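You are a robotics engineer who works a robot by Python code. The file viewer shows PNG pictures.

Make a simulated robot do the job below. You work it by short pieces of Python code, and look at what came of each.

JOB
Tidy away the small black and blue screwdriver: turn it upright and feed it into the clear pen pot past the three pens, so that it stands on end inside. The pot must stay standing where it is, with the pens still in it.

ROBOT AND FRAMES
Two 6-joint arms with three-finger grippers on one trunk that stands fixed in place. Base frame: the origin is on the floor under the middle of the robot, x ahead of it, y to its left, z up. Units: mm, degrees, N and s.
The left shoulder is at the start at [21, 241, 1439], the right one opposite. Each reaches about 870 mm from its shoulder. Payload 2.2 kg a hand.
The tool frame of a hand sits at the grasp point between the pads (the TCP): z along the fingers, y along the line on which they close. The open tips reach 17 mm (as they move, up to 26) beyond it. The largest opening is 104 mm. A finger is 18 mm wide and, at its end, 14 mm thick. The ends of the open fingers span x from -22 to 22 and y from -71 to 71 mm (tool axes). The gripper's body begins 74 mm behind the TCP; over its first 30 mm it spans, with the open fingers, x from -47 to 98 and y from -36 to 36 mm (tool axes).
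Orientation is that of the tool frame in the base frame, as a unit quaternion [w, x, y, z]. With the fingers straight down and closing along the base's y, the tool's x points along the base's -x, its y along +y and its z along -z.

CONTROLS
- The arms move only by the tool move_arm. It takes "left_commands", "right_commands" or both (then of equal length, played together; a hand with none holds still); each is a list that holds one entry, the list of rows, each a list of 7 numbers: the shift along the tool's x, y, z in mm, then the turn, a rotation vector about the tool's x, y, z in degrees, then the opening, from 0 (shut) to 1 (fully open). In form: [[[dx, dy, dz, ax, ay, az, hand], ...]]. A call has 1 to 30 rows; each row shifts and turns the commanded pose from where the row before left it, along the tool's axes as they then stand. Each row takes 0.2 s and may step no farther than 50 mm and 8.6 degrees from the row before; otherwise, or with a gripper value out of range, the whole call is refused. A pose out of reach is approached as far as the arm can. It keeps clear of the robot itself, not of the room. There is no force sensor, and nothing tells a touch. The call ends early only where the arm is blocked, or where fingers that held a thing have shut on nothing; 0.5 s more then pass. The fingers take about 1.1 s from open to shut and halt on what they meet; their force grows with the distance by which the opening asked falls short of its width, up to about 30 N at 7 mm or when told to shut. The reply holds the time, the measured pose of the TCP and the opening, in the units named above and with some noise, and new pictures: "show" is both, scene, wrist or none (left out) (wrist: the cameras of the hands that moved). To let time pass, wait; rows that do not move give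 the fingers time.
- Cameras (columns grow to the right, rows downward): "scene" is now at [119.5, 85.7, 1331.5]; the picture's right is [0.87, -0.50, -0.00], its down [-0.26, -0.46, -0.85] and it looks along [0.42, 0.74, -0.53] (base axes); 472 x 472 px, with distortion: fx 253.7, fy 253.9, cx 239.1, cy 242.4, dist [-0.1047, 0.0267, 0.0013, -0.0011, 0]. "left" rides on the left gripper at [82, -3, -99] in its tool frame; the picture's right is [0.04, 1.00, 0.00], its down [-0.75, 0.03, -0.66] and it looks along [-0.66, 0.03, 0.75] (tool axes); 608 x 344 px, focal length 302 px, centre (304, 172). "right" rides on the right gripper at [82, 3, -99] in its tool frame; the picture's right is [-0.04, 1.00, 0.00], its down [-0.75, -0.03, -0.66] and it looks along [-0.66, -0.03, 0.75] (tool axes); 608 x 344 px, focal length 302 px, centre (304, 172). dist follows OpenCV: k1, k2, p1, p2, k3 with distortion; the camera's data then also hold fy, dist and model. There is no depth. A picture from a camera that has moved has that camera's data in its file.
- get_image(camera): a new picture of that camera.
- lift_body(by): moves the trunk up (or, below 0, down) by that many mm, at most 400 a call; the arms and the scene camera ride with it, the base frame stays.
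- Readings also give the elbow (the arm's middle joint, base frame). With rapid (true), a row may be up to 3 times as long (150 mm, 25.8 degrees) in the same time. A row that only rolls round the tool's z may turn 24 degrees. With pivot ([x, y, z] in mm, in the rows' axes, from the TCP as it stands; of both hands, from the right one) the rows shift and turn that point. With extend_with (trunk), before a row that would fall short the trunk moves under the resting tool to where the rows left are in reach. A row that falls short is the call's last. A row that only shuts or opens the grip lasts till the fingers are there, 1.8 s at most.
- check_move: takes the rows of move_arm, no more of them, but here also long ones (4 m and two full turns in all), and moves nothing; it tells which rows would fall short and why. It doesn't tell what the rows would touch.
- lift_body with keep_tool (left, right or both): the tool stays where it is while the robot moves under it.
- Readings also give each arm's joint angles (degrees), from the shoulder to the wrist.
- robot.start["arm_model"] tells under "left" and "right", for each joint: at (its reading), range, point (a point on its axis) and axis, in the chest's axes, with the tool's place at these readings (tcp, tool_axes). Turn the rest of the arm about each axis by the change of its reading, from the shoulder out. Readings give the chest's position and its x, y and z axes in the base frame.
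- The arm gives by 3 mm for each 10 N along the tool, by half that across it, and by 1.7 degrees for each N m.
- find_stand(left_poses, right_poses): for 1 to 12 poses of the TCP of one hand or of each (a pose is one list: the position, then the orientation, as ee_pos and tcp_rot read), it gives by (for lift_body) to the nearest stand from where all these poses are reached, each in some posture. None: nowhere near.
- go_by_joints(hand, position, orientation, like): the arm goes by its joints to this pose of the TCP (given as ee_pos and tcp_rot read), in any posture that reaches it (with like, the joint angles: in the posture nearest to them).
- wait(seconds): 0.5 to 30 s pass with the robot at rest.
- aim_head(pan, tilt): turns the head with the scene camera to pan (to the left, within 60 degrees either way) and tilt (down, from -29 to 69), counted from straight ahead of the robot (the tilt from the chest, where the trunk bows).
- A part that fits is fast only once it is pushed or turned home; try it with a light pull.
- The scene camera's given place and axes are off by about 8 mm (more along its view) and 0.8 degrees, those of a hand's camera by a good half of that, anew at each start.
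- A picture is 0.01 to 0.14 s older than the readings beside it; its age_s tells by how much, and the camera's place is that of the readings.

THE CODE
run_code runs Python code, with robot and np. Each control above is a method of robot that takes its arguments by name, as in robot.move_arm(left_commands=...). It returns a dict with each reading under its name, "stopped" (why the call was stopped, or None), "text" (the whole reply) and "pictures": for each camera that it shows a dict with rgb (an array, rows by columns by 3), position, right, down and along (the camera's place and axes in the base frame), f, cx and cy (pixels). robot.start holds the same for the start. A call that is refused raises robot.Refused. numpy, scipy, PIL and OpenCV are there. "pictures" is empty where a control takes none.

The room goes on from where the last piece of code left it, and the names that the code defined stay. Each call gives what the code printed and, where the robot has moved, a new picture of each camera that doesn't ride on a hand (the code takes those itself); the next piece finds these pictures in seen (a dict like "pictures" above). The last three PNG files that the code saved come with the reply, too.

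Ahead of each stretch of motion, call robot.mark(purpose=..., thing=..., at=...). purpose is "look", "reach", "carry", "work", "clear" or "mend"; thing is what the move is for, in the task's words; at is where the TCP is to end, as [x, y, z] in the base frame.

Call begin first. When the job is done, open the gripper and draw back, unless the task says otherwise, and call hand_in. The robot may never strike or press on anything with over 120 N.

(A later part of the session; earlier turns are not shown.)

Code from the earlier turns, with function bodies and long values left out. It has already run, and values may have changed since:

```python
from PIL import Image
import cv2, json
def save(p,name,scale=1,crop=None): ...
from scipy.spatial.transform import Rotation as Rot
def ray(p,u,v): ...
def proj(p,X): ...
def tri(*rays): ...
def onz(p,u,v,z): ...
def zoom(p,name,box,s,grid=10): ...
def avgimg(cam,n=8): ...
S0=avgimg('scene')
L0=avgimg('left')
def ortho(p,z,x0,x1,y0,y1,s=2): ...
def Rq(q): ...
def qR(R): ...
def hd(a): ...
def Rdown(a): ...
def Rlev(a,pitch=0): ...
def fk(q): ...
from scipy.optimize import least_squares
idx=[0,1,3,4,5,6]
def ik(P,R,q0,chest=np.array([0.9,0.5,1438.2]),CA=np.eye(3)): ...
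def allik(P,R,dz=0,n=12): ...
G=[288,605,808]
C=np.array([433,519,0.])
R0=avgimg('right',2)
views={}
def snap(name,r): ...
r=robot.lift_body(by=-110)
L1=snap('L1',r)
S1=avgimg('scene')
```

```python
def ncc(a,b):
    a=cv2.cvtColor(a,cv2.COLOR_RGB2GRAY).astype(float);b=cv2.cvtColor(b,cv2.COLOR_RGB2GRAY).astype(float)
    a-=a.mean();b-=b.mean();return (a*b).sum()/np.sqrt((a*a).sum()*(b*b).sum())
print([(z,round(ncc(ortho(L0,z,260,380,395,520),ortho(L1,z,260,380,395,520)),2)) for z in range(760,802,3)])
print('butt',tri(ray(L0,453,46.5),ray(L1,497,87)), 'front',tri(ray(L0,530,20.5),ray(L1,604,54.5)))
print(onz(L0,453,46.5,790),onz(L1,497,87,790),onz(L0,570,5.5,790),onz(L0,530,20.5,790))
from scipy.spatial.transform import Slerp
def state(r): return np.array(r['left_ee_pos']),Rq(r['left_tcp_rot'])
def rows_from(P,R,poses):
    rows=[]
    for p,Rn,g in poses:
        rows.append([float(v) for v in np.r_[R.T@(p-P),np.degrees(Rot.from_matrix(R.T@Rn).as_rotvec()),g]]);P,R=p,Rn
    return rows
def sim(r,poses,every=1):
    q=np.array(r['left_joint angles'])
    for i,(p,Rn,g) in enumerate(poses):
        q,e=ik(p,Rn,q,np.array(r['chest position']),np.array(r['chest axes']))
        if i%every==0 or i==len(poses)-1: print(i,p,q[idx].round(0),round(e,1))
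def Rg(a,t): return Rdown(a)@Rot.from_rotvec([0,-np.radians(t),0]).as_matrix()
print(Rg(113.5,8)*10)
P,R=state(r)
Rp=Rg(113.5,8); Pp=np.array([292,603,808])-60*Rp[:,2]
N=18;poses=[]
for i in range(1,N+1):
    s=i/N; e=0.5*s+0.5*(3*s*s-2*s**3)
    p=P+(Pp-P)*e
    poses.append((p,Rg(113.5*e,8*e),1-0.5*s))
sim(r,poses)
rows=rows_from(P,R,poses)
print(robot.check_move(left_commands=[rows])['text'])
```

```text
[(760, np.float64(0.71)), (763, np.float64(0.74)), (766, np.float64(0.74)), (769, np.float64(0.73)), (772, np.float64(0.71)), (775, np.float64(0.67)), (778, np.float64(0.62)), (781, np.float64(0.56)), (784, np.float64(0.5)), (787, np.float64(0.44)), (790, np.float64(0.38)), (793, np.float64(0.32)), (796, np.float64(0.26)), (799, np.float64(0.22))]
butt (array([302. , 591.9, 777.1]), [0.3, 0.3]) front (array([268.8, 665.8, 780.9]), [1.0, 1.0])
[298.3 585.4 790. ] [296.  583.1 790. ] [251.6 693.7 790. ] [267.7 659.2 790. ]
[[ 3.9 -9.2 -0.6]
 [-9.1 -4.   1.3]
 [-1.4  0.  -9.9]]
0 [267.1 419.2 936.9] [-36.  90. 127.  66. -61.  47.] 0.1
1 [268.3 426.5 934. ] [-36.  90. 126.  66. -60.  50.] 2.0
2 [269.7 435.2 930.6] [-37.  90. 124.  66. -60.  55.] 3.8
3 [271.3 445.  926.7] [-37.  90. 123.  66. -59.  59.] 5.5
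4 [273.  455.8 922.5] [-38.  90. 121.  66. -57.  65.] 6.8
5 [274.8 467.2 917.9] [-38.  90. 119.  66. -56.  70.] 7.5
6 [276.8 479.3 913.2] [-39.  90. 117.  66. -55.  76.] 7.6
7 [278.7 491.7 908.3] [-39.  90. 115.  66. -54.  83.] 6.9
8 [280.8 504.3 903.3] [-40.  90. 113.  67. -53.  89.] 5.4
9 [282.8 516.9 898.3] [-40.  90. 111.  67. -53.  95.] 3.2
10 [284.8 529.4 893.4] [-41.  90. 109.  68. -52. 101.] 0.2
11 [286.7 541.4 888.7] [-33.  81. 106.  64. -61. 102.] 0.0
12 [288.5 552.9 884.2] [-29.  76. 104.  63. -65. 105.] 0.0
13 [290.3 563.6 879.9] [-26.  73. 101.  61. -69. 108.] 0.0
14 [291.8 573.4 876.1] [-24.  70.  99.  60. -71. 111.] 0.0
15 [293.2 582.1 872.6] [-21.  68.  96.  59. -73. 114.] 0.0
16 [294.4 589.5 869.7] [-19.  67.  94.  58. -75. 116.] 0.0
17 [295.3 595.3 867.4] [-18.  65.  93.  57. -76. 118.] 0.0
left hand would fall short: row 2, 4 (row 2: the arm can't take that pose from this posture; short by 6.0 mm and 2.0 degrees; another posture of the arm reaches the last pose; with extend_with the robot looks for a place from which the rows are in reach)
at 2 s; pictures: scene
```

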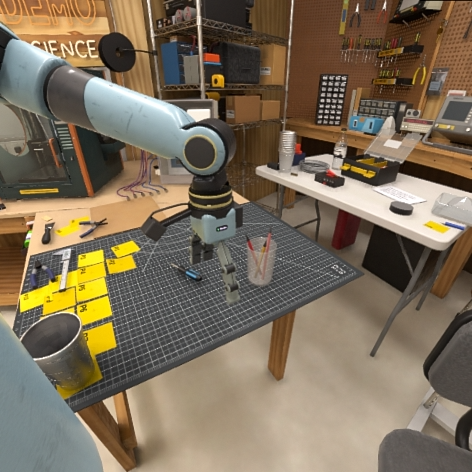

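```python
Pp=np.array([293,606,806])-60*Rp[:,2]
N=18;poses=[]
for i in range(1,N+1):
    s=i/N; e=0.5*s+0.5*(3*s*s-2*s**3); ez=1-(1-s)**2.2
    p=P+(Pp-P)*np.array([ez,e,ez])
    poses.append((p,Rg(113.5*e,8*e*e),1-0.5*s))
sim(r,poses,2)
rows=rows_from(P,R,poses)
c=robot.check_move(left_commands=[rows])['text'];print(c)
if 'would fall short' not in c:
    robot.mark(purpose='reach',thing='small black and blue screwdriver',at=[float(v) for v in Pp])
    r=robot.move_arm(left_commands=[rows]);print(r['text'])
    cmdP,cmdR=poses[-1][:2]
    L2=snap('L2',r);S2=avgimg('scene');save(L2,'l.png',2)
```

```text
0 [269.8 419.3 930.5] [-28.  76. 126.  62. -74.  40.] 0.0
2 [276.2 435.6 914.8] [-27.  72. 121.  60. -76.  44.] 0.0
4 [281.6 456.5 901.5] [-26.  71. 117.  61. -74.  53.] 0.0
6 [286.1 480.4 890.4] [-27.  71. 113.  61. -71.  64.] 0.0
8 [289.8 505.8 881.5] [-27.  71. 108.  61. -69.  76.] 0.0
10 [292.6 531.3 874.7] [-25.  70. 104.  61. -69.  88.] 0.0
12 [294.5 555.2 869.8] [-23.  69. 100.  60. -70.  99.] 0.0
14 [295.7 576.1 866.8] [-21.  67.  96.  59. -73. 108.] 0.0
16 [296.3 592.4 865.5] [-18.  65.  93.  57. -75. 115.] 0.0
17 [296.3 598.3 865.4] [-17.  65.  92.  57. -76. 117.] 0.0
every row is in reach
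time: 5.9
left_ee_pos: [296.4, 596.9, 862.4]
left_tcp_rot: [-0.035, 0.834, -0.547, -0.056]
left_finger_gap: 51.6
left_joint angles: [-16.8, 64.7, 0.0, 91.5, 57.2, -76.4, 116.7]
left_elbow: [7.1, 553.4, 1178.4]
right_ee_pos: [402.1, -241.9, 876.7]
right_tcp_rot: [0.0, 0.001, 1.0, 0.0]
right_finger_gap: 103.8
right_joint angles: [8.2, 0.0, 0.0, 105.8, 0.0, -113.1, 0.0]
right_elbow: [99.1, -241.7, 993.5]
left joints allow a turn about the tool's z of: [290.0, -50.0]
trunk travel left (down, up): [-521.0, 221.0]
chest position: [4.4, -0.3, 1328.4]
chest axes: [[0.9999, 0.0, -0.0154], [0.0, 1.0, -0.0002], [0.0154, 0.0002, 0.9999]]
head pan, tilt: [60.2, 31.9]
at 6 s; pictures: scene, l.png
```

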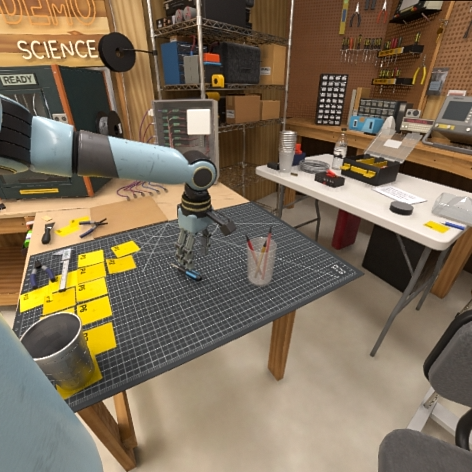

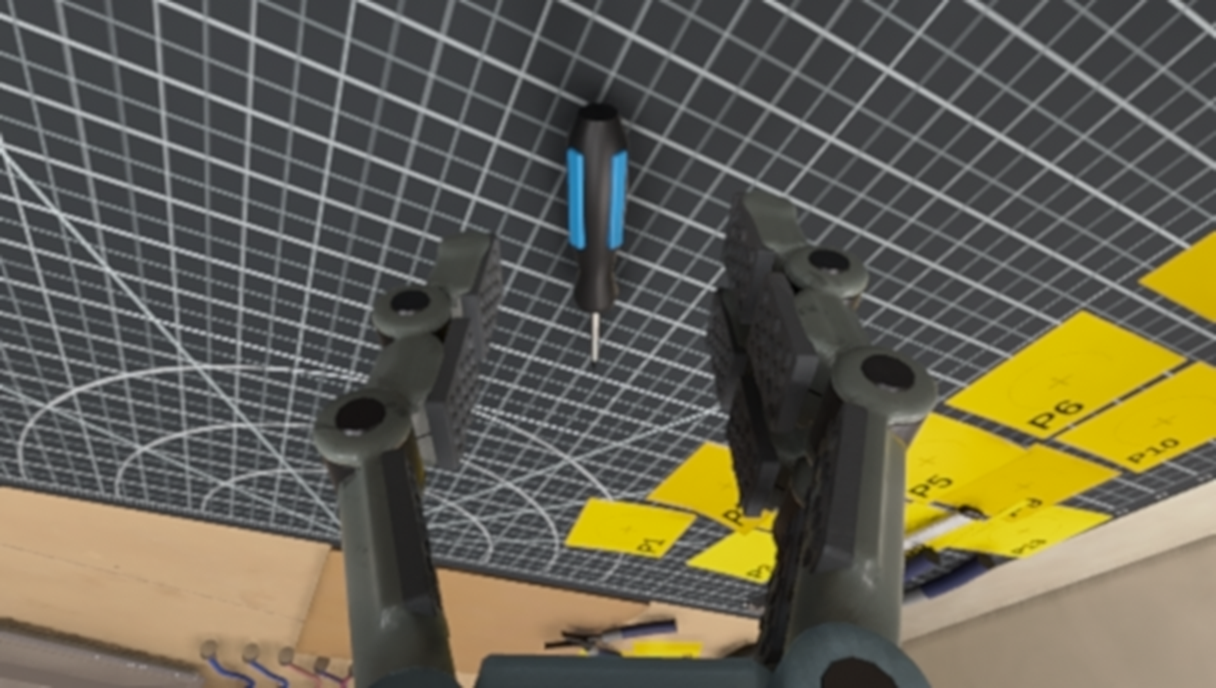

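```python
print('butt',tri(ray(L0,453,46.5),ray(L1,497,87),ray(L2,299.5,55.5)))
print('shaft end',tri(ray(L0,565.5,7),ray(L2,297,179.5)))
ims=[ortho(p,778,200,400,480,740,2) for p in (L0,L1,L2)]
Image.fromarray(np.hstack(ims)).save('a.png')
zoom(L2,'b.png',(260,40,340,195),7)
```

```text
butt (array([302.2, 592.7, 776.7]), [0.7, 0.3, 0.9])
shaft end (array([255.4, 699. , 778.1]), [0.1, 0.1])
at 6 s; pictures: a.png, b.png
```

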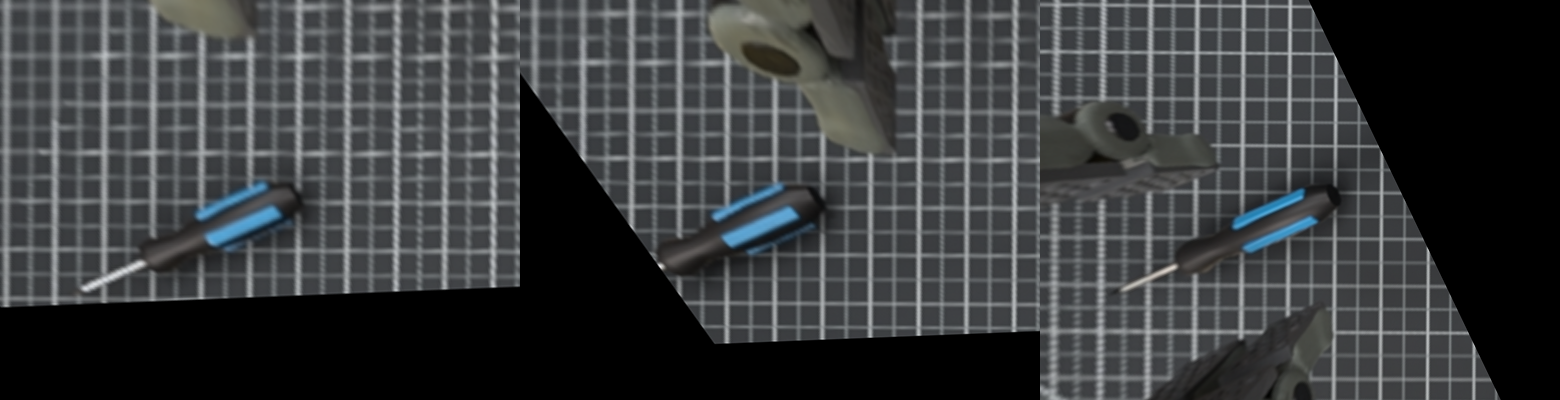

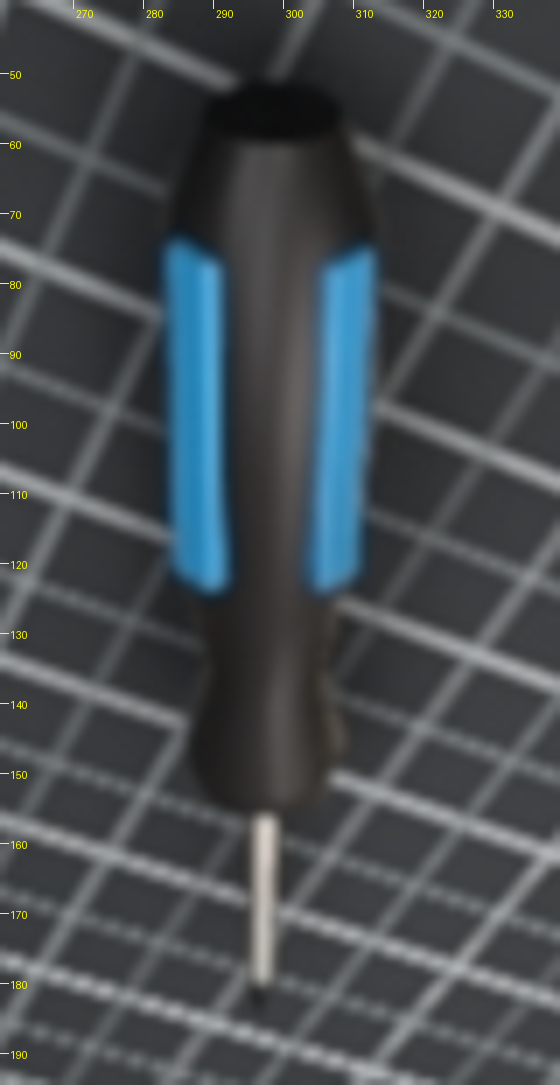

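```python
from scipy.ndimage import gaussian_filter, maximum_filter, map_coordinates
ims=[ortho(p,768,150,480,380,830,1.15) for p in (L0,L1,L2)]
Image.fromarray(np.hstack(ims)).save('a.png')
def bright(p,g=0.6):
    q=dict(p);q['rgb']=255*(p['rgb']/255.)**g;return q
zoom(bright(L1),'t1.png',(130,100,200,180),8);zoom(bright(L1),'t2.png',(420,100,490,180),8)
Image.fromarray(np.hstack([np.array(Image.open(f)) for f in('t1.png','t2.png')])).save('b.png')
zoom(bright(L2),'t1.png',(200,85,270,165),8);zoom(bright(L2),'t2.png',(345,85,415,165),8)
im=Image.fromarray(np.hstack([np.array(Image.open(f)) for f in('t1.png','t2.png')]))
import os;os.remove('t1.png');os.remove('t2.png')
im.save('c.png')
for p in (L0,L1,L2):
    print(p['R'].T@(p['position']-p['P']),(p['R'].T@np.stack([p['right'],p['down'],p['along']],1)).T.ravel()*100)
```

```text
[ 81.5  -3.5 -98.5] [  4.   99.9   0.3 -75.4   3.2 -65.6 -65.6   2.4  75.5]
[ 81.   -3.2 -98.8] [  4.   99.9   0.2 -75.3   3.1 -65.7 -65.6   2.4  75.4]
[ 83.4  -3.8 -99.6] [  3.8  99.9   0.  -75.3   2.8 -65.7 -65.7   2.4  75.4]
at 6 s; pictures: a.png, b.png, c.png
```

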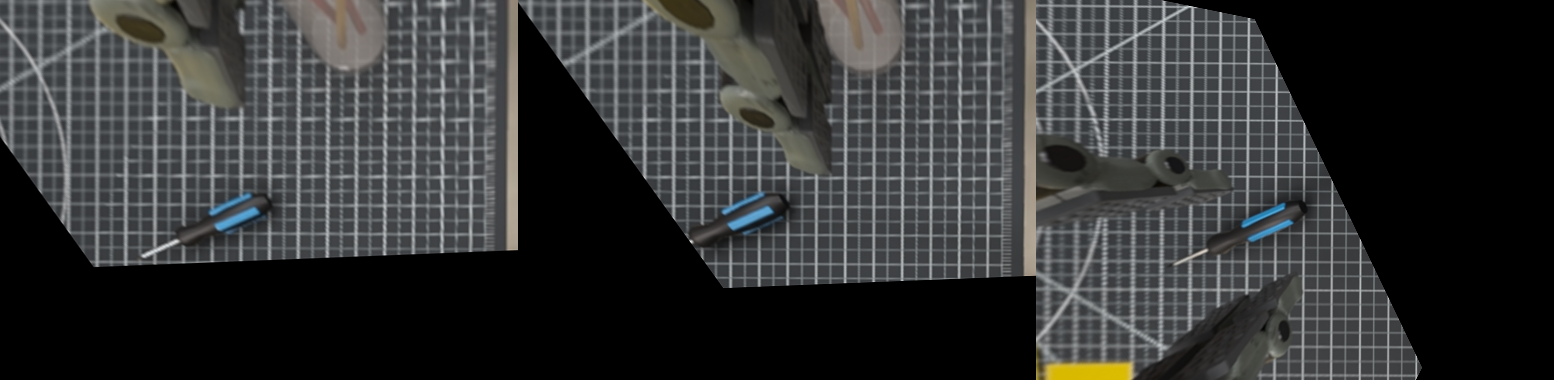

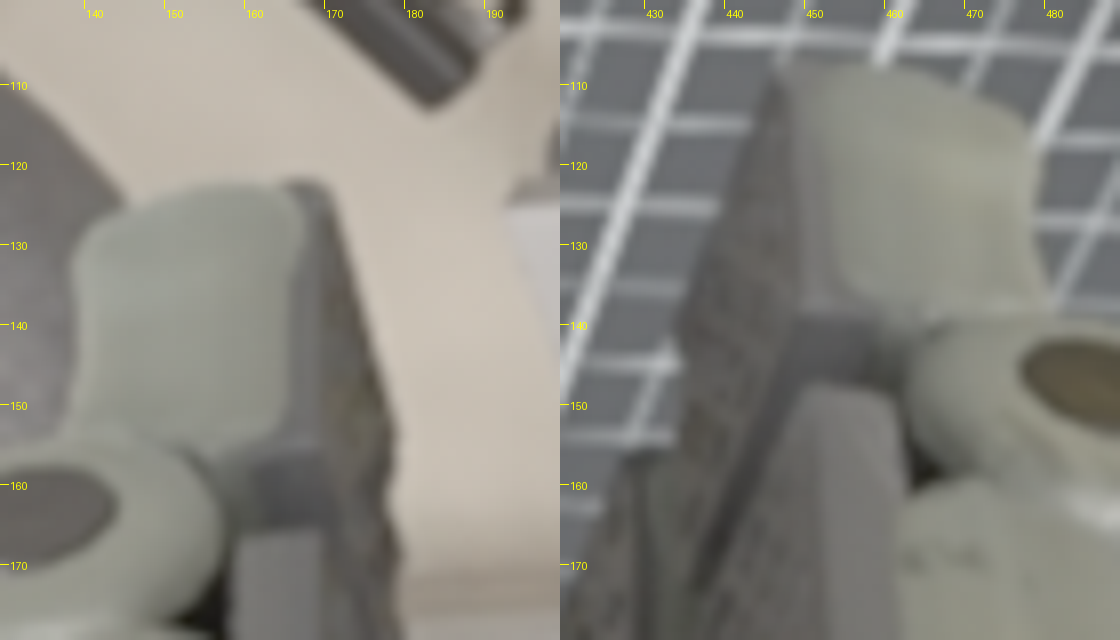

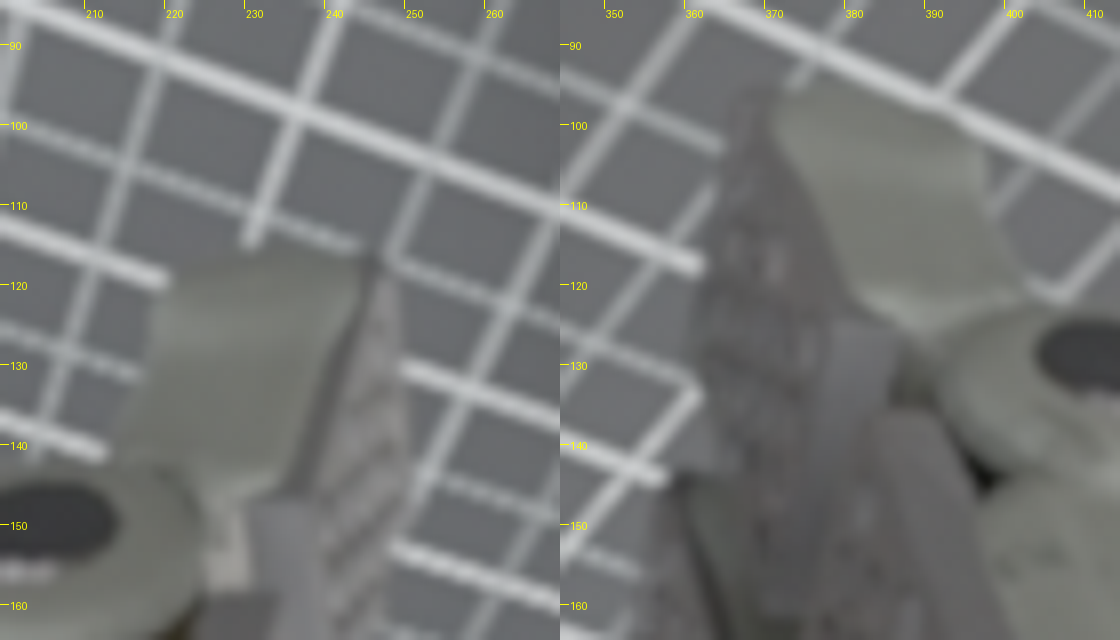

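```python
def sample(p,X):
    P=X-np.array(p['position']);c=np.stack([P@p['right'],P@p['down'],P@p['along']],-1)
    u=p['cx']+p['f']*c[...,0]/c[...,2];v=p['cy']+p['f']*c[...,1]/c[...,2]
    ok=(u>1).all() and (u<606).all() and (v>1).all() and (v<342).all() and (c[...,2]>0).all()
    return (map_coordinates(p['gray'],[v,u],order=1) if ok else None)
def crossings(p,z=768,x0=326,y0=595,sx=24.9,sy=24.9,maxd=520):
    p['gray']=p['rgb'].min(-1).astype(float);out=[]
    t=np.arange(-9,9.01,.25);DX,DY=np.meshgrid(t,t,indexing='ij')
    for i in range(-8,13):
        for j in range(-7,12):
            c=np.array([x0+sx*i,y0+sy*j,z])
            if np.linalg.norm(c-p['position'])>maxd: continue
            g=sample(p,np.stack([c[0]+DX,c[1]+DY,np.full_like(DX,z)],-1))
            if g is None: continue
            res=[]
            for pr in (np.median(g,1),np.median(g,0)):
                k=pr.argmax();b=np.percentile(pr,30)
                if abs(t[k])>5 or pr[k]-b<40: break
                w=np.clip(pr-(b+pr[k])/2,0,None)
                if (w>0).sum()>20: break
                w=w*(abs(t-t[k])<3);res.append((w*t).sum()/w.sum())
            if len(res)==2: out.append([i,j,*proj(p,c+[res[0],res[1],0])])
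    return np.array(out)
def CR(p):
    M=np.stack([p['right'],p['down'],p['along']],1);U,_,V=np.linalg.svd(M);return U@V
def corrected(p,he,d=np.zeros(6)):
    q=dict(p);M=CR(p);q['position']=p['position']+M@he[:3]+d[:3]
    M=Rot.from_rotvec(np.radians(d[3:])).as_matrix()@M@Rot.from_rotvec(np.radians(he[3:6])).as_matrix()
    q['right'],q['down'],q['along']=M.T;return q
for p in views.values(): p['cr']=crossings(p);print(len(p['cr']))
TC=dict(position=np.array([81.7,-3.4,-98.8]),right=np.array([.04,.999,.002]),down=np.array([-.754,.031,-.656]),along=np.array([-.656,.024,.754]),f=302.2,cx=304.,cy=172.)
def projs(p,X):
    P=X-p['position'];z=P@p['along'];return np.stack([p['cx']+p['f']*(P@p['right'])/z,p['cy']+p['f']*(P@p['down'])/z],-1)
def bundle(vs,wf):
    def f(x):
        he=x[:6];z,x0,y0,sx,sy,th=x[6:12];res=[he[:3]/3.5,he[3:]/.45]
        c,s=np.cos(th),np.sin(th)
        for k,p in enumerate(vs):
            d=x[12+6*k:18+6*k];q=corrected(p,he,d);cr=p['cr']
            a=cr[:,0]*sx;b=cr[:,1]*sy
            X=np.stack([x0+c*a-s*b,y0+s*a+c*b,np.full(len(a),z)],1)
            e=(projs(q,X)-cr[:,2:]).ravel()/.3
            res+=[np.sign(e)*np.sqrt(np.log1p(e*e)),d[:3]/.4,d[3:]/.08]
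        q=corrected(TC,he)
        res.append(wf*(projs(q,np.array([[9,-52,17],[22,52,17.]]))-[[170,122.5],[447,107]]).ravel())
        return np.concatenate(res)
    s=least_squares(f,np.r_[np.zeros(6),768,326,595,24.9,24.9,0,np.zeros(6*len(vs))],x_scale='jac')
    sd=np.sqrt(np.diag(np.linalg.inv(s.jac.T@s.jac)))
    with np.printoptions(precision=2): print(s.x[:12],'\n sd',sd[:12],'\n',s.x[12:],np.median(abs(s.fun)),s.fun[-4:])
    return s.x
print(projs(TC,np.array([[9,-52,17],[22,52,17.]])))
xa=bundle([L0,L1,L2],0);xb=bundle([L0,L1,L2],.5)
for x in (xa,xb):
    he=x[:6];V=[corrected(p,he,x[12+6*k:18+6*k]) for k,p in enumerate([L0,L1,L2])]
    print('butt',tri(ray(V[0],453,46.5),ray(V[1],497.5,87),ray(V[2],298.7,55.5)),'shaft end',tri(ray(V[0],565.5,7),ray(V[2],297,180)))
    q=corrected(TC,he)
    for uv,y in [((170,122.5),-52),((447,107),52),((247.5,116),-25.8),((368,95),25.8)]:
        o,d=ray(q,*uv);print('  on y',o+d*(y-o[1])/d[1],' on x',o+d*((9 if y<0 else 22)-o[0])/d[0])
```

```text
77
82
83
[[188.3 120.8]
 [429.8 102.9]]
[ -0.19  -0.38  -0.38   0.21   0.08  -0.11 762.05 326.67 598.83  25.35
  25.36  -0.  ] 
 sd [0.63 2.53 2.55 0.06 0.27 0.28 3.63 0.84 0.82 0.09 0.09 0.01] 
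 [-0.23  0.26  0.05  0.03 -0.   -0.02  0.22 -0.26 -0.13 -0.01  0.02 -0.03
  0.01 -0.    0.08  0.02 -0.02  0.05] 0.3110053021866752 [ 0.  0. -0. -0.]
[ -1.16  -3.89   8.63   0.22   1.17  -1.22 753.89 323.86 602.07  25.28
  25.31   0.02] 
 sd [0.51 0.62 0.92 0.06 0.2  0.2  1.26 0.61 0.68 0.08 0.08 0.  ] 
 [-0.41  0.45 -0.07  0.01  0.03  0.02 -0.07  0.11  0.01 -0.05  0.04  0.01
  0.47 -0.56  0.06 -0.03  0.05  0.06] 0.32419328875449677 [ 3.56  1.1  -5.66  2.65]
butt (array([301.8, 595.1, 771.6]), [0.5, 0.4, 0.2]) shaft end (array([253.5, 702.7, 773.5]), [0.1, 0.1])
  on y [ 19.5 -52.   -0.1]  on x [  9.  -60.1  16.5]
  on y [29.  52.   2.9]  on x [22.  59.3 16.2]
  on y [ 13.2 -25.8  17.6]  on x [  9.  -27.1  24.6]
  on y [24.2 25.8 19.9]  on x [22.  26.9 24.4]
butt (array([299.2, 597.6, 763.5]), [0.6, 0.4, 0.2]) shaft end (array([248. , 703.7, 765.3]), [0.2, 0.2])
  on y [ 13.6 -52.   11.3]  on x [  9.  -55.3  18.3]
  on y [27.9 52.  10.6]  on x [22.  58.5 22.1]
  on y [  5.1 -25.8  33.7]  on x [  9.  -24.7  27.2]
  on y [23.4 25.8 25.6]  on x [22.  26.6 28.4]
at 6 s; pictures: none, as the robot has not moved
```

```python
he=xa[:6];V=[corrected(p,he,xa[12+6*k:18+6*k]) for k,p in enumerate([L0,L1,L2])]
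ZT,GX,GY,GS,TH=xa[6],xa[7],xa[8],25.36,xa[11]
def gridpt(i,j):
    c,s=np.cos(TH),np.sin(TH);a=np.array(i)*GS;b=np.array(j)*GS
    return np.stack([GX+c*a-s*b,GY+s*a+c*b,a*0+ZT],-1)
def projs(p,X):
    P=np.array(X,float)-p['position'];z=P@p['along'];x=(P@p['right'])/z;y=(P@p['down'])/z
    if 'dist' in p:
        k1,k2,p1,p2,k3=p['dist'];r2=x*x+y*y;f=1+k1*r2+k2*r2*r2
        x,y=x*f+2*p1*x*y+p2*(r2+2*x*x),y*f+p1*(r2+2*y*y)+2*p2*x*y
    return np.stack([p['cx']+p['f']*x,p['cy']+p.get('fy',p['f'])*y],-1)
def sample(p,X):
    uv=projs(p,X);u=uv[...,0];v=uv[...,1];h,w=p['gray'].shape
    ok=(u>1).all() and (u<w-2).all() and (v>1).all() and (v<h-2).all() and (((X-p['position'])@p['along'])>0).all()
    return (map_coordinates(p['gray'],[v,u],order=1) if ok else None)
X3=np.array([[301.8,595.1,771.6],[253.5,702.7,773.5],onz(V[1],281.5,294,ZT),tri(ray(V[0],379,135.5),ray(V[1],396,186))[0],tri(ray(V[0],365.5,142),ray(V[1],380.5,194))[0],onz(V[2],541.5,155,ZT),onz(V[2],295,249,ZT)])
uv=np.array([[203.2,307],[176,291],[354,300.3],[253.7,305.5],[260.3,307.3],[123.8,342.5],[146.5,274]])
print(X3,projs(S0,X3)-uv)
def fitcam(p,X,uv,sig,pr=(6,.7)):
    def f(h):
        e=((projs(corrected(p,h),X)-uv)/sig).ravel()
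        return np.r_[np.sign(e)*np.sqrt(4*np.log1p(e*e/4)),h[:3]/pr[0],h[3:]/pr[1]]
    return least_squares(f,np.zeros(6)).x
hs=fitcam(S0,X3,uv,1);print(hs,projs(corrected(S0,hs),X3)-uv)
def gridcam(p,h,maxd,pr=(6,.7)):
    for _ in range(2):
        cr=crossings(corrected(p,h),ZT,GX,GY,GS,GS,maxd)
        X=gridpt(cr[:,0],cr[:,1]);h=fitcam(p,X,cr[:,2:],.3,pr)
    print(len(cr),h,np.median(abs(projs(corrected(p,h),X)-cr[:,2:])).round(2))
    return corrected(p,h),h
SS=[]
for p in (S0,S1,S2):
    q,h=gridcam(p,hs,1000);SS.append(q)
hs=h
zoom(S0,'a.png',(180,225,250,315),11);zoom(S1,'b.png',(190,225,290,315),11)
print('TH',np.degrees(TH))
```

```text
[[301.8 595.1 771.6]
 [253.5 702.7 773.5]
 [723.7 389.9 762.1]
 [433.4 531.7 770.8]
 [440.2 512.  778.8]
 [ 69.1 589.7 762.1]
 [191.1 844.3 762.1]] [[ 3.8  0.6]
 [ 3.5 -0.1]
 [ 2.8  0.6]
 [ 2.1 -0.3]
 [ 1.2 -0.6]
 [ 4.2  0.1]
 [ 3.8  1.2]]
[ 0.7  0.7  4.6 -0.1  0.6 -0.2] [[ 0.7  0.4]
 [ 0.3 -0.4]
 [ 0.3  0.5]
 [-0.7 -0.4]
 [-1.6 -0.8]
 [ 0.2  0.1]
 [ 0.4  0.7]]
8 [ 1.8 -2.3  1.7 -0.1  0.6 -0.1] 0.07
10 [ 3.6 -0.9  5.1 -0.1  0.5  0.1] 0.07
9 [ 3.2 -2.3  3.9 -0.2  0.6  0. ] 0.06
TH -0.19120111651785748
at 6 s; pictures: a.png, b.png
```

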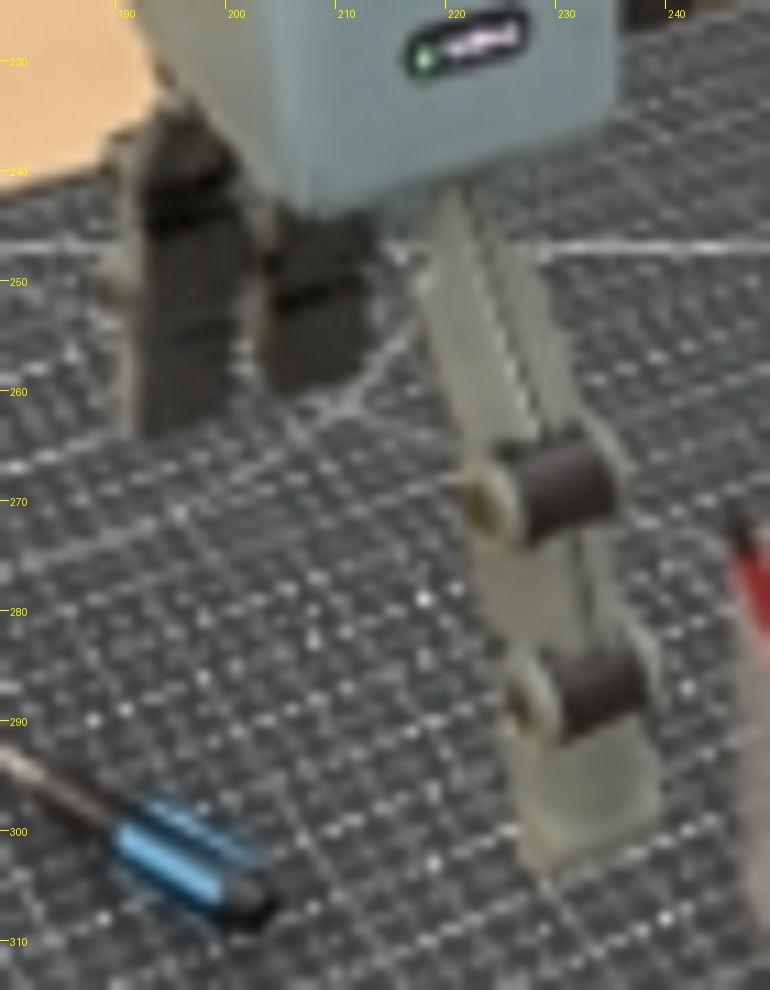

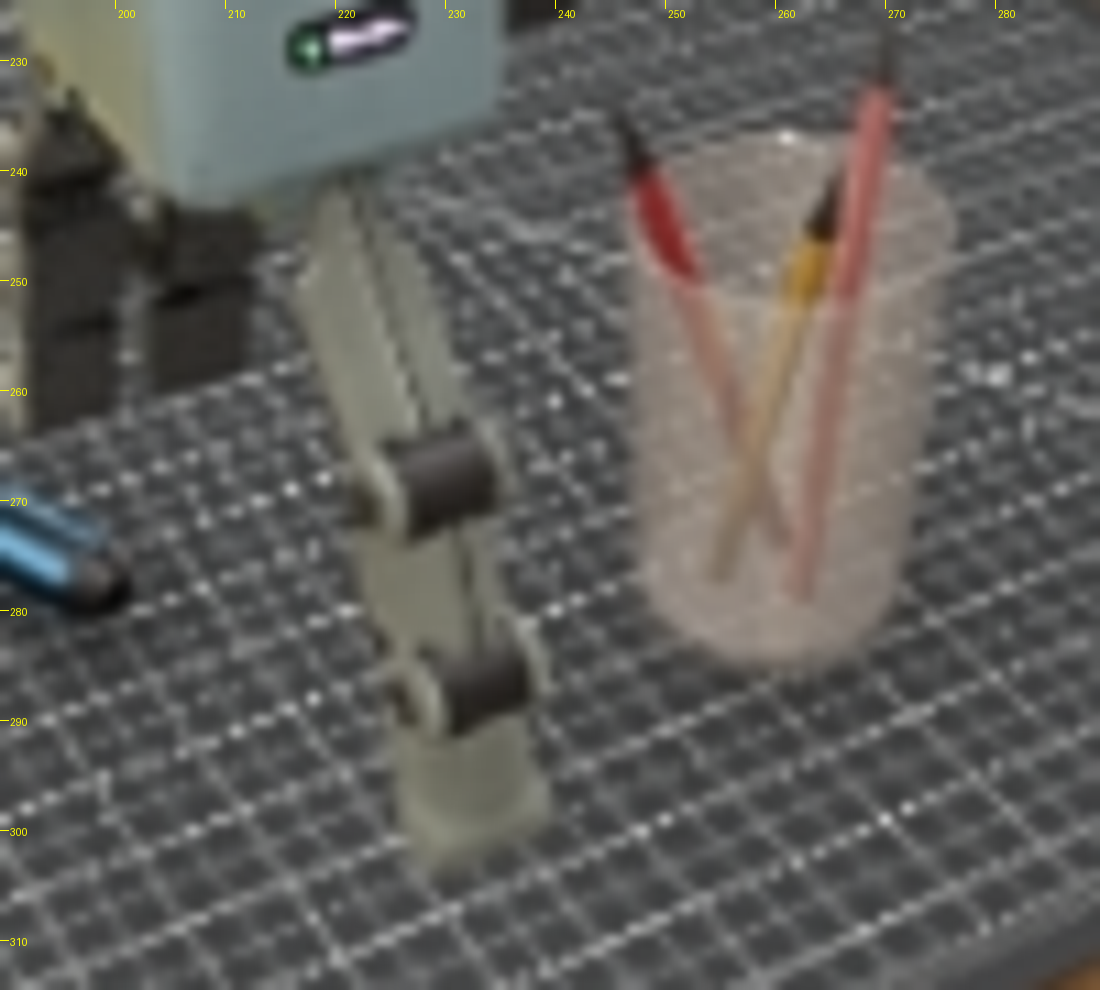

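```python
from scipy.optimize import minimize
LX=np.concatenate([gridpt(np.full(150,i),np.linspace(-7,10,150)) for i in range(-14,14)]+[gridpt(np.linspace(-14,14,250),np.full(250,j)) for j in range(-7,10)])
def photo(p,h0):
    g=p['rgb'].min(-1).astype(float);g=gaussian_filter(g,.4)-gaussian_filter(g,2.5)
    sm=gaussian_filter(p['rgb'].astype(float),(2,2,0));m=((sm.max(-1)-sm.min(-1))<10)&(sm.max(-1)<125)&(sm.max(-1)>60)
    uv=projs(corrected(p,h0),LX);ok=map_coordinates(m.astype(float),[uv[:,1],uv[:,0]],order=0)>.5;X=LX[ok]
    sc=np.array([1,1,1,.08,.08,.08])
    def f(x):
        uv=projs(corrected(p,h0+x*sc),X);return -map_coordinates(g,[uv[:,1],uv[:,0]],order=1).mean()
    s=minimize(f,np.zeros(6),method='BFGS',options=dict(eps=1e-2))
    h=h0+s.x*sc
    with np.printoptions(precision=2): print(len(X),round(f(np.zeros(6)),1),round(s.fun,1),h)
    return corrected(p,h),h
SS=[]
for p in (S0,S1,S2):
    q,h=photo(p,hs);SS.append(q)
hs=h
for k in (0,1):
    for nm,a,b in [('finger',[(192,264.3),(192,263.8)][k],(447,107)),('thumb knuckle',[(226.6,288),(225.8,287.7)][k],(132.8,165.2))]:
        X,e=tri(ray(SS[k],*a),ray(V[k],*b));print(nm,V[k]['R'].T@(X-V[k]['P']),e)
pts={'red tip':((245.8,270),(245.5,234.5),(414,188),None),'red base':((247,275),(248,240),(407.5,180.5),None),
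'yel tip':((263.5,276.5),(265.5,240.5),(366,204),(386,296)),'yel base':((262,281.5),(264,246),(367.5,191),(388,275)),'yel bot':((253.7,305.5),(254.6,277),(379,135.5),(396,186)),
'pink tip':((268,261),(270.3,227),(400,232),None),'pink base':((267,266.3),(269.5,232.3),(395,219.5),None),'pink bot':((260.3,307.3),(262,279),(365.5,142),(380.5,194)),
'red bot':((259.5,302),(261.5,274),(376,146.5),None),
'rim c':((259.7,277.6),(261.6,244.3),(388,189.7),None),'bot c':((258,304.5),(259.5,276.5),(374,142),None)}
PT={}
for k,uvs in pts.items():
    PT[k],e=tri(*[ray(c,*a) for c,a in zip([SS[0],SS[1],V[0],V[1]],uvs) if a]);print(k,PT[k],e)
zr=PT['rim c'][2]
rimuv=[(359,195),(363,184),(371,175.5),(381,171),(393,169),(405,171),(414,176),(418,185),(414,197),(402,206),(385,210.3),(370,208)]
rp=np.array([onz(V[0],*a,zr) for a in rimuv]);s=least_squares(lambda x:np.hypot(rp[:,0]-x[0],rp[:,1]-x[1])-x[2],[440,520,35]);print('rim',s.x,s.fun)
print('handle',[onz(V[2],*a,771.8) for a in [(298.7,55.5),(283,78),(313.5,78),(284.5,118),(311,118),(297.3,153),(286.5,146),(309,146),(296.5,183.5)]])
```

```text
6254 -13.3 -15.2 [ 3.21 -2.89  6.24 -0.32  0.52  0.11]
5688 -13.0 -15.5 [ 4.63 -3.01  6.2  -0.34  0.44  0.16]
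6177 -12.6 -14.9 [ 4.92 -3.3   5.98 -0.36  0.41  0.16]
finger [22.7 58.5 14.7] [0.3, 0.3]
thumb knuckle [ 10.4 -62.4 -14.8] [0.1, 0.1]
finger [20.1 59.3 15.8] [1.0, 1.0]
thumb knuckle [  9.1 -62.7 -14.9] [0.3, 0.3]
red tip [410.8 540.5 906.9] [0.8, 0.7, 0.2]
red base [415.4 538.7 890. ] [0.7, 1.0, 0.3]
yel tip [434.6 491.  909.8] [0.6, 1.0, 0.4, 0.1]
yel base [434.7 496.4 889.8] [0.1, 0.6, 0.7, 0.5]
yel bot [437.8 533.6 765.7] [0.5, 0.5, 0.9, 0.4]
pink tip [487.9 544.5 905.6] [0.4, 1.0, 0.9]
pink base [482.2 539.9 892.1] [0.4, 0.7, 0.7]
pink bot [449.6 515.5 767.6] [0.2, 0.4, 1.4, 1.5]
red bot [458.7 533.  767.9] [1.3, 1.6, 2.5]
rim c [450.  528.  872.1] [1.0, 1.0, 1.8]
bot c [450.  528.5 766.4] [0.9, 0.6, 1.4]
rim [449.9 528.1  36.6] [ 0.5 -0.8  0.2  0.   0.1 -0.3  0.2  0.1  0.2 -0.3 -0.2  0.3]
handle [array([302. , 595.1, 771.8]), array([304.7, 613.7, 771.8]), array([286.7, 604.9, 771.8]), array([290.9, 643.7, 771.8]), array([273.3, 635.1, 771.8]), array([267. , 672.7, 771.8]), array([278.3, 669.2, 771.8]), array([261.9, 661.3, 771.8]), array([250.9, 709.2, 771.8])]
at 6 s; pictures: none, as the robot has not moved
```

```python
C=np.array([450,528.2,0])
pens={k:(PT[k+' bot'],PT[k+' tip']) for k in('red','yel','pink')}
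def penpts(k):
    a,b=pens[k];t=np.linspace(0,1,75);return a+np.outer(t,b-a),np.interp(t,[0,.88,1],[4.3,4.3,1])
def sd_rad(s): return np.interp(s,[0,13,52,62,78,84,85,125],[6,11,11,8,9.2,7,1.8,1.8])
def clear_sd(tip,up):
    s=np.linspace(0,125,64);X=tip+np.outer(125-s,up);rr=sd_rad(s);o={}
    for k in pens:
        Pn,pr=penpts(k);o[k]=(np.linalg.norm(X[:,None]-Pn[None],axis=2)-rr[:,None]-pr[None]).min()
    m=X[:,2]<873
    o['wall']=(np.interp(X[m,2],[765,872],[30,35.5])-np.linalg.norm(X[m,:2]-C[:2],axis=1)-rr[m]).min() if m.any() else 99
    return {k:round(float(v),1) for k,v in o.items()}
def clear_hand(P,R,gap):
    h=gap/2;o={}
    boxes=[([-22,h,0],[22,h+14,26]),([-9,-h-14,0],[9,-h,26]),([-23,h,-14],[23,h+19,0]),([-10,-h-19,-14],[10,-h,0]),([-23,h,-45],[23,h+21,-14]),([-10,-h-21,-45],[10,-h,-14]),([-23,-36,-74],[23,36,-45]),([-47,-36,-140],[98,36,-74])]
    a=np.linspace(0,2*np.pi,90);things={k:penpts(k) for k in pens};things['rim']=(C+np.stack([36.6*np.cos(a),36.6*np.sin(a),a*0+872],1),np.ones(90))
    for k,(X,rr) in things.items():
        T=(X-P)@R;o[k]=round(float(min((np.linalg.norm(np.maximum(0,np.maximum(np.array(l)-T,T-np.array(u))),axis=1)-rr).min() for l,u in boxes)),1)
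    return o
bp=np.array([onz(V[0],*a,763) for a in [(353,143),(357,132.5),(365,127),(377,124.5),(388,127),(395,134)]]);print(np.linalg.norm(bp[:,:2]-C[:2],axis=1))
for xy in [(450,549),(454,549),(458,548)]:
    print(xy,clear_sd(np.array([*xy,789.]),np.array([0,0,1.])),clear_sd(np.array([*xy,765.]),np.array([0,0,1.])))
ch=np.array(r['chest position']);CA=np.array(r['chest axes'])
for t in (6,):
  for a in (-35,-42,-50,-57):
    R=Rlev(a,t);P=np.array([454,549,789+107.5])-20.3*R[:,2]
    print(t,a,clear_hand(P,R,20),clear_hand(P,R,28))
    for dz in (0,-40,-80,-110):
        s=''
        for up in (0,50,105):
            q,e=ik(P+[0,0,up],R,[10,50,0,50,140,-90,80],ch+[0,0,dz],CA);s+=f' | {q[idx].round(0)} {e:.0f}'
        print('    ',dz,s)
```

```text
[31.6 32.1 31.2 30.7 31.7 33.5]
(450, 549) {'red': 5.5, 'yel': 18.7, 'pink': 13.2, 'wall': 3.2} {'red': 1.6, 'yel': 13.6, 'pink': 11.5, 'wall': 2.0}
(454, 549) {'red': 8.5, 'yel': 21.0, 'pink': 10.3, 'wall': 2.8} {'red': 3.6, 'yel': 16.3, 'pink': 8.8, 'wall': 1.6}
(458, 548) {'red': 9.2, 'yel': 22.9, 'pink': 6.5, 'wall': 2.7} {'red': 5.5, 'yel': 18.7, 'pink': 5.6, 'wall': 1.4}
6 -35 {'red': -4.3, 'yel': 21.6, 'pink': 19.2, 'rim': 3.2} {'red': -4.3, 'yel': 17.9, 'pink': 19.5, 'rim': 3.0}
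     0  | [  8.  46.  36. 146. -76.  61.] 0 | [ -4.  53.  54. 155. -66.  65.] 0 | [-10.  61.  64. 164. -60.  67.] 7
     -40  | [ -2.  51.  51. 154. -68.  65.] 0 | [-11.  59.  63. 164. -60.  66.] 0 | [ -9.  64.  65. 164. -61.  71.] 23
     -80  | [ -9.  57.  61. 162. -62.  66.] 0 | [-10.  63.  64. 164. -61.  70.] 17 | [ -7.  67.  65. 164. -62.  75.] 38
     -110  | [-10.  61.  64. 164. -61.  68.] 9 | [ -8.  65.  65. 164. -62.  73.] 29 | [ -6.  70.  66. 164. -63.  78.] 48
6 -42 {'red': -1.7, 'yel': 22.4, 'pink': 17.8, 'rim': 2.9} {'red': -4.3, 'yel': 19.2, 'pink': 17.8, 'rim': 2.7}
     0  | [ 26.  44.  11. 130. -92.  55.] 5 | [  7.  50.  41. 145. -80.  67.] 0 | [ -3.  58.  56. 155. -71.  71.] 0
     -40  | [ 10.  49.  37. 142. -82.  66.] 0 | [ -0.  56.  53. 152. -73.  70.] 0 | [ -9.  65.  64. 164. -67.  71.] 1
     -80  | [  1.  55.  50. 150. -75.  70.] 0 | [ -7.  63.  62. 161. -68.  71.] 0 | [ -7.  68.  64. 164. -68.  75.] 16
     -110  | [ -4.  59.  58. 156. -70.  71.] 0 | [ -9.  67.  64. 164. -67.  72.] 7 | [ -6.  71.  64. 164. -69.  78.] 25
6 -50 {'red': 2.8, 'yel': 24.0, 'pink': 15.6, 'rim': 2.7} {'red': -1.0, 'yel': 21.4, 'pink': 15.6, 'rim': 2.7}
     0  | [ 28.  45.  11. 124. -97.  56.] 25 | [  32.   47.   11.  123. -100.   59.] 2 | [ 11.  54.  42. 141. -87.  73.] 0
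     -40  | [ 31.  47.  11. 123. -99.  59.] 7 | [ 15.  52.  37. 138. -90.  71.] 0 | [  5.  60.  52. 149. -82.  76.] 0
     -80  | [ 17.  51.  33. 136. -92.  69.] 0 | [  7.  58.  49. 146. -84.  75.] 0 | [ -1.  66.  59. 157. -78.  78.] 0
     -110  | [ 10.  55.  44. 142. -87.  73.] 0 | [  3.  62.  55. 152. -80.  77.] 0 | [ -5.  72.  64. 164. -75.  77.] 0
6 -57 {'red': 4.1, 'yel': 25.9, 'pink': 13.4, 'rim': 3.0} {'red': 0.3, 'yel': 24.0, 'pink': 13.4, 'rim': 3.0}
     0  | [  30.   45.   11.  119. -100.   56.] 43 | [  34.   47.   11.  118. -104.   59.] 20 | [  31.   50.   20.  123. -104.   67.] 0
     -40  | [  33.   47.   11.  118. -103.   58.] 25 | [  37.   49.   11.  117. -107.   62.] 4 | [ 20.  55.  39. 135. -97.  76.] 0
     -80  | [  36.   49.   11.  117. -106.   61.] 8 | [ 22.  54.  34. 132. -99.  74.] 0 | [ 14.  60.  48. 142. -92.  81.] 0
     -110  | [  28.   51.   24.  126. -103.   69.] 0 | [ 17.  57.  43. 138. -95.  78.] 0 | [ 11.  64.  53. 147. -89.  83.] 0
at 6 s; pictures: none, as the robot has not moved
```

```python
butt=np.array([302,595.1,772.]);ax=hd(114.1)
Rgr=Rg(114.1,6)
Pg=butt+18*ax-20.2*Rgr[:,2];print(Pg,'lowest',(Pg+Rgr@[22,0,26])[2])
def toolpose(p):
    R=CR(p)@CR(TC).T;return p['position']-R@TC['position'],R
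print(toolpose(L0)[0],L0['P'],toolpose(L1)[0],L1['P'],toolpose(L2)[0],L2['P'])
def line(P,R,P1,R1,g0,g1,N):
    sl=Slerp([0,1],Rot.from_matrix([R,R1]));out=[]
    for i in range(1,N+1):
        s=i/N;e=0.3*s+0.7*(3*s*s-2*s**3);out.append((P+(P1-P)*e,sl(e).as_matrix(),g0+(g1-g0)*s))
    return out
P,R=state(r)
poses=line(P,R,Pg+[0,0,2.5],Rgr,.5,.35,7)
robot.mark(purpose='reach',thing='small black and blue screwdriver',at=[float(v) for v in Pg])
r=robot.move_arm(left_commands=[rows_from(P,R,poses)]);print(r['text'])
L3=snap('L3',r);S3=avgimg('scene');save(bright(L3,.8),'l.png',2);zoom(S3,'a.png',(160,230,230,300),10)
V3,h=gridcam(L3,he,300,(3,.5));print(toolpose(L3)[0])
```

```text
[295.5 609.6 792.1] lowest 763.9321468149756
[ 267.7  413.4 1048.4] [ 267.5  413.6 1048.7] [267.  413.5 939.3] [266.2 413.3 939.2] [297.4 595.5 863. ] [296.4 596.9 862.4]
time: 7.7
left_ee_pos: [296.3, 613.1, 796.3]
left_tcp_rot: [-0.032, 0.837, -0.545, -0.046]
left_finger_gap: 36.5
left_joint angles: [-9.3, 52.7, 0.0, 77.8, 48.6, -74.1, 105.6]
left_elbow: [17.6, 513.9, 1121.0]
right_ee_pos: [402.0, -242.0, 876.7]
right_tcp_rot: [0.0, 0.001, 1.0, 0.0]
right_finger_gap: 103.8
right_joint angles: [8.2, 0.0, 0.0, 105.8, 0.0, -113.1, 0.0]
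right_elbow: [99.1, -241.7, 993.5]
left joints allow a turn about the tool's z of: [270.0, -60.0]
trunk travel left (down, up): [-521.0, 221.0]
chest position: [4.2, -0.4, 1328.5]
chest axes: [[0.9999, 0.0, -0.0153], [0.0, 1.0, -0.0001], [0.0153, 0.0001, 0.9999]]
head pan, tilt: [60.2, 31.9]
56 [-0.3  0.5 -0.5  0.2  0.2 -0.1] 0.1
[297.7 610.7 795.3]
at 8 s; pictures: scene, l.png, a.png
```

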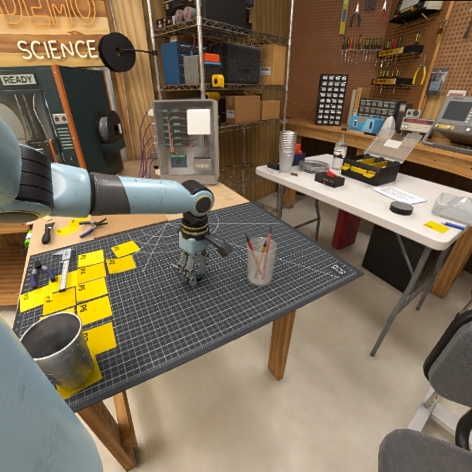

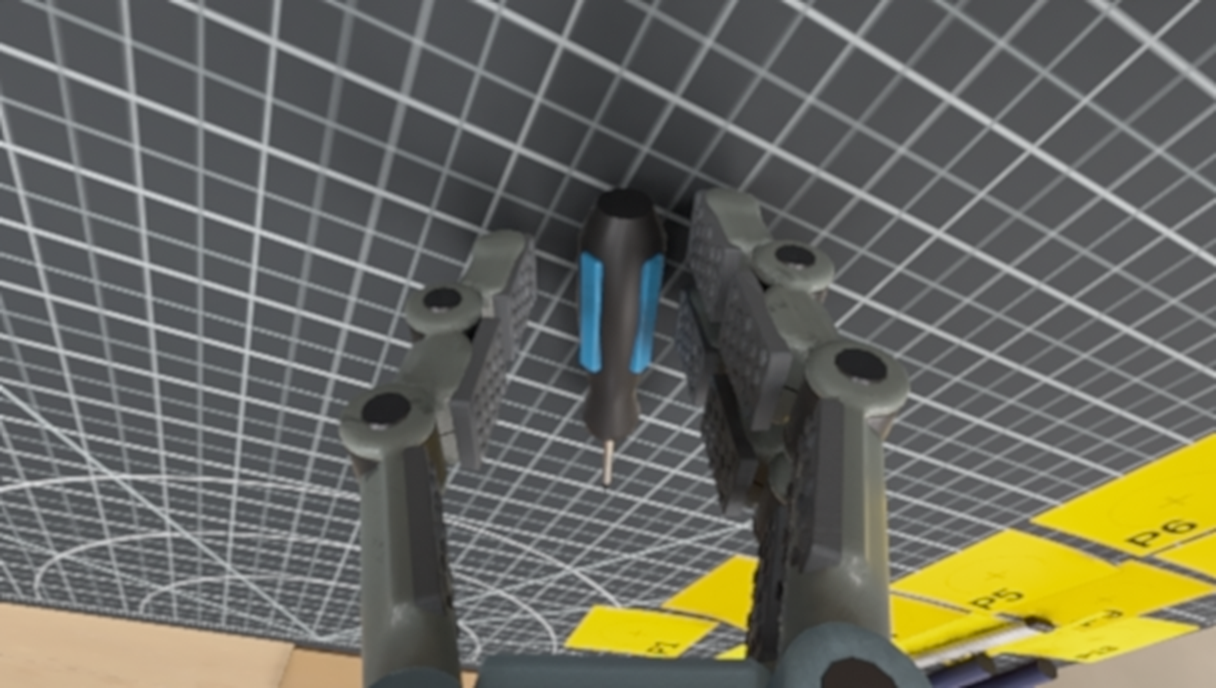

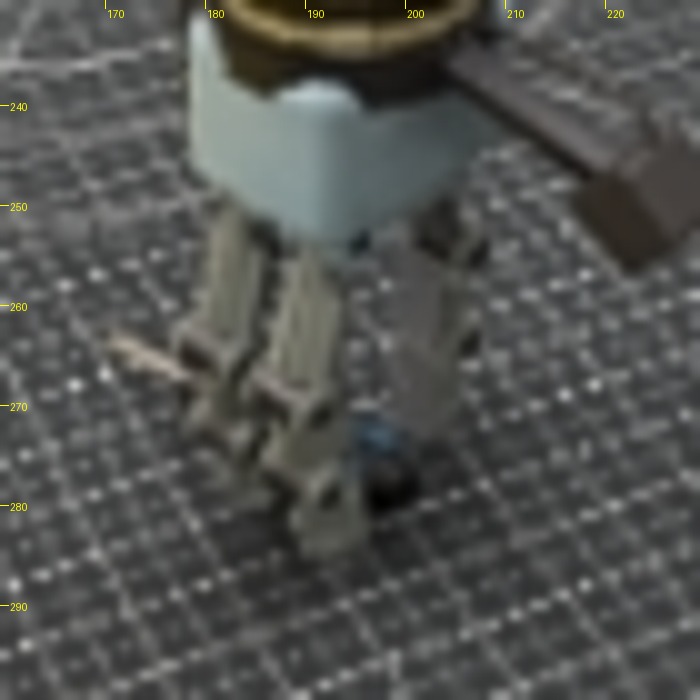

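```python
P,R=toolpose(L3)
poses=[(P+(Pg-P)*.6,R,.33),(Pg,R,.3),(Pg,R,0)]
r=robot.move_arm(left_commands=[rows_from(P,R,poses)]);print(r['text'])
L4=snap('L4',r);save(bright(L4,.8),'l.png',2);zoom(bright(L4),'a.png',(230,80,390,260),6)
print(toolpose(L4)[0])
```

```text
time: 8.8
left_ee_pos: [293.9, 611.4, 793.0]
left_tcp_rot: [-0.032, 0.837, -0.545, -0.046]
left_finger_gap: 19.1
left_joint angles: [-9.7, 52.5, 0.0, 77.9, 48.5, -73.7, 105.7]
left_elbow: [17.2, 511.2, 1117.5]
right_ee_pos: [402.0, -241.9, 876.7]
right_tcp_rot: [0.0, 0.001, 1.0, 0.0]
right_finger_gap: 103.8
right_joint angles: [8.2, 0.0, 0.0, 105.7, 0.0, -113.1, 0.0]
right_elbow: [99.1, -241.7, 993.5]
left joints allow a turn about the tool's z of: [270.0, -60.0]
trunk travel left (down, up): [-521.0, 221.0]
chest position: [4.3, -0.3, 1328.5]
chest axes: [[0.9999, 0.0, -0.0153], [0.0, 1.0, -0.0002], [0.0153, 0.0002, 0.9999]]
head pan, tilt: [60.2, 31.9]
[293.6 610.9 793.1]
at 9 s; pictures: scene, l.png, a.png
```

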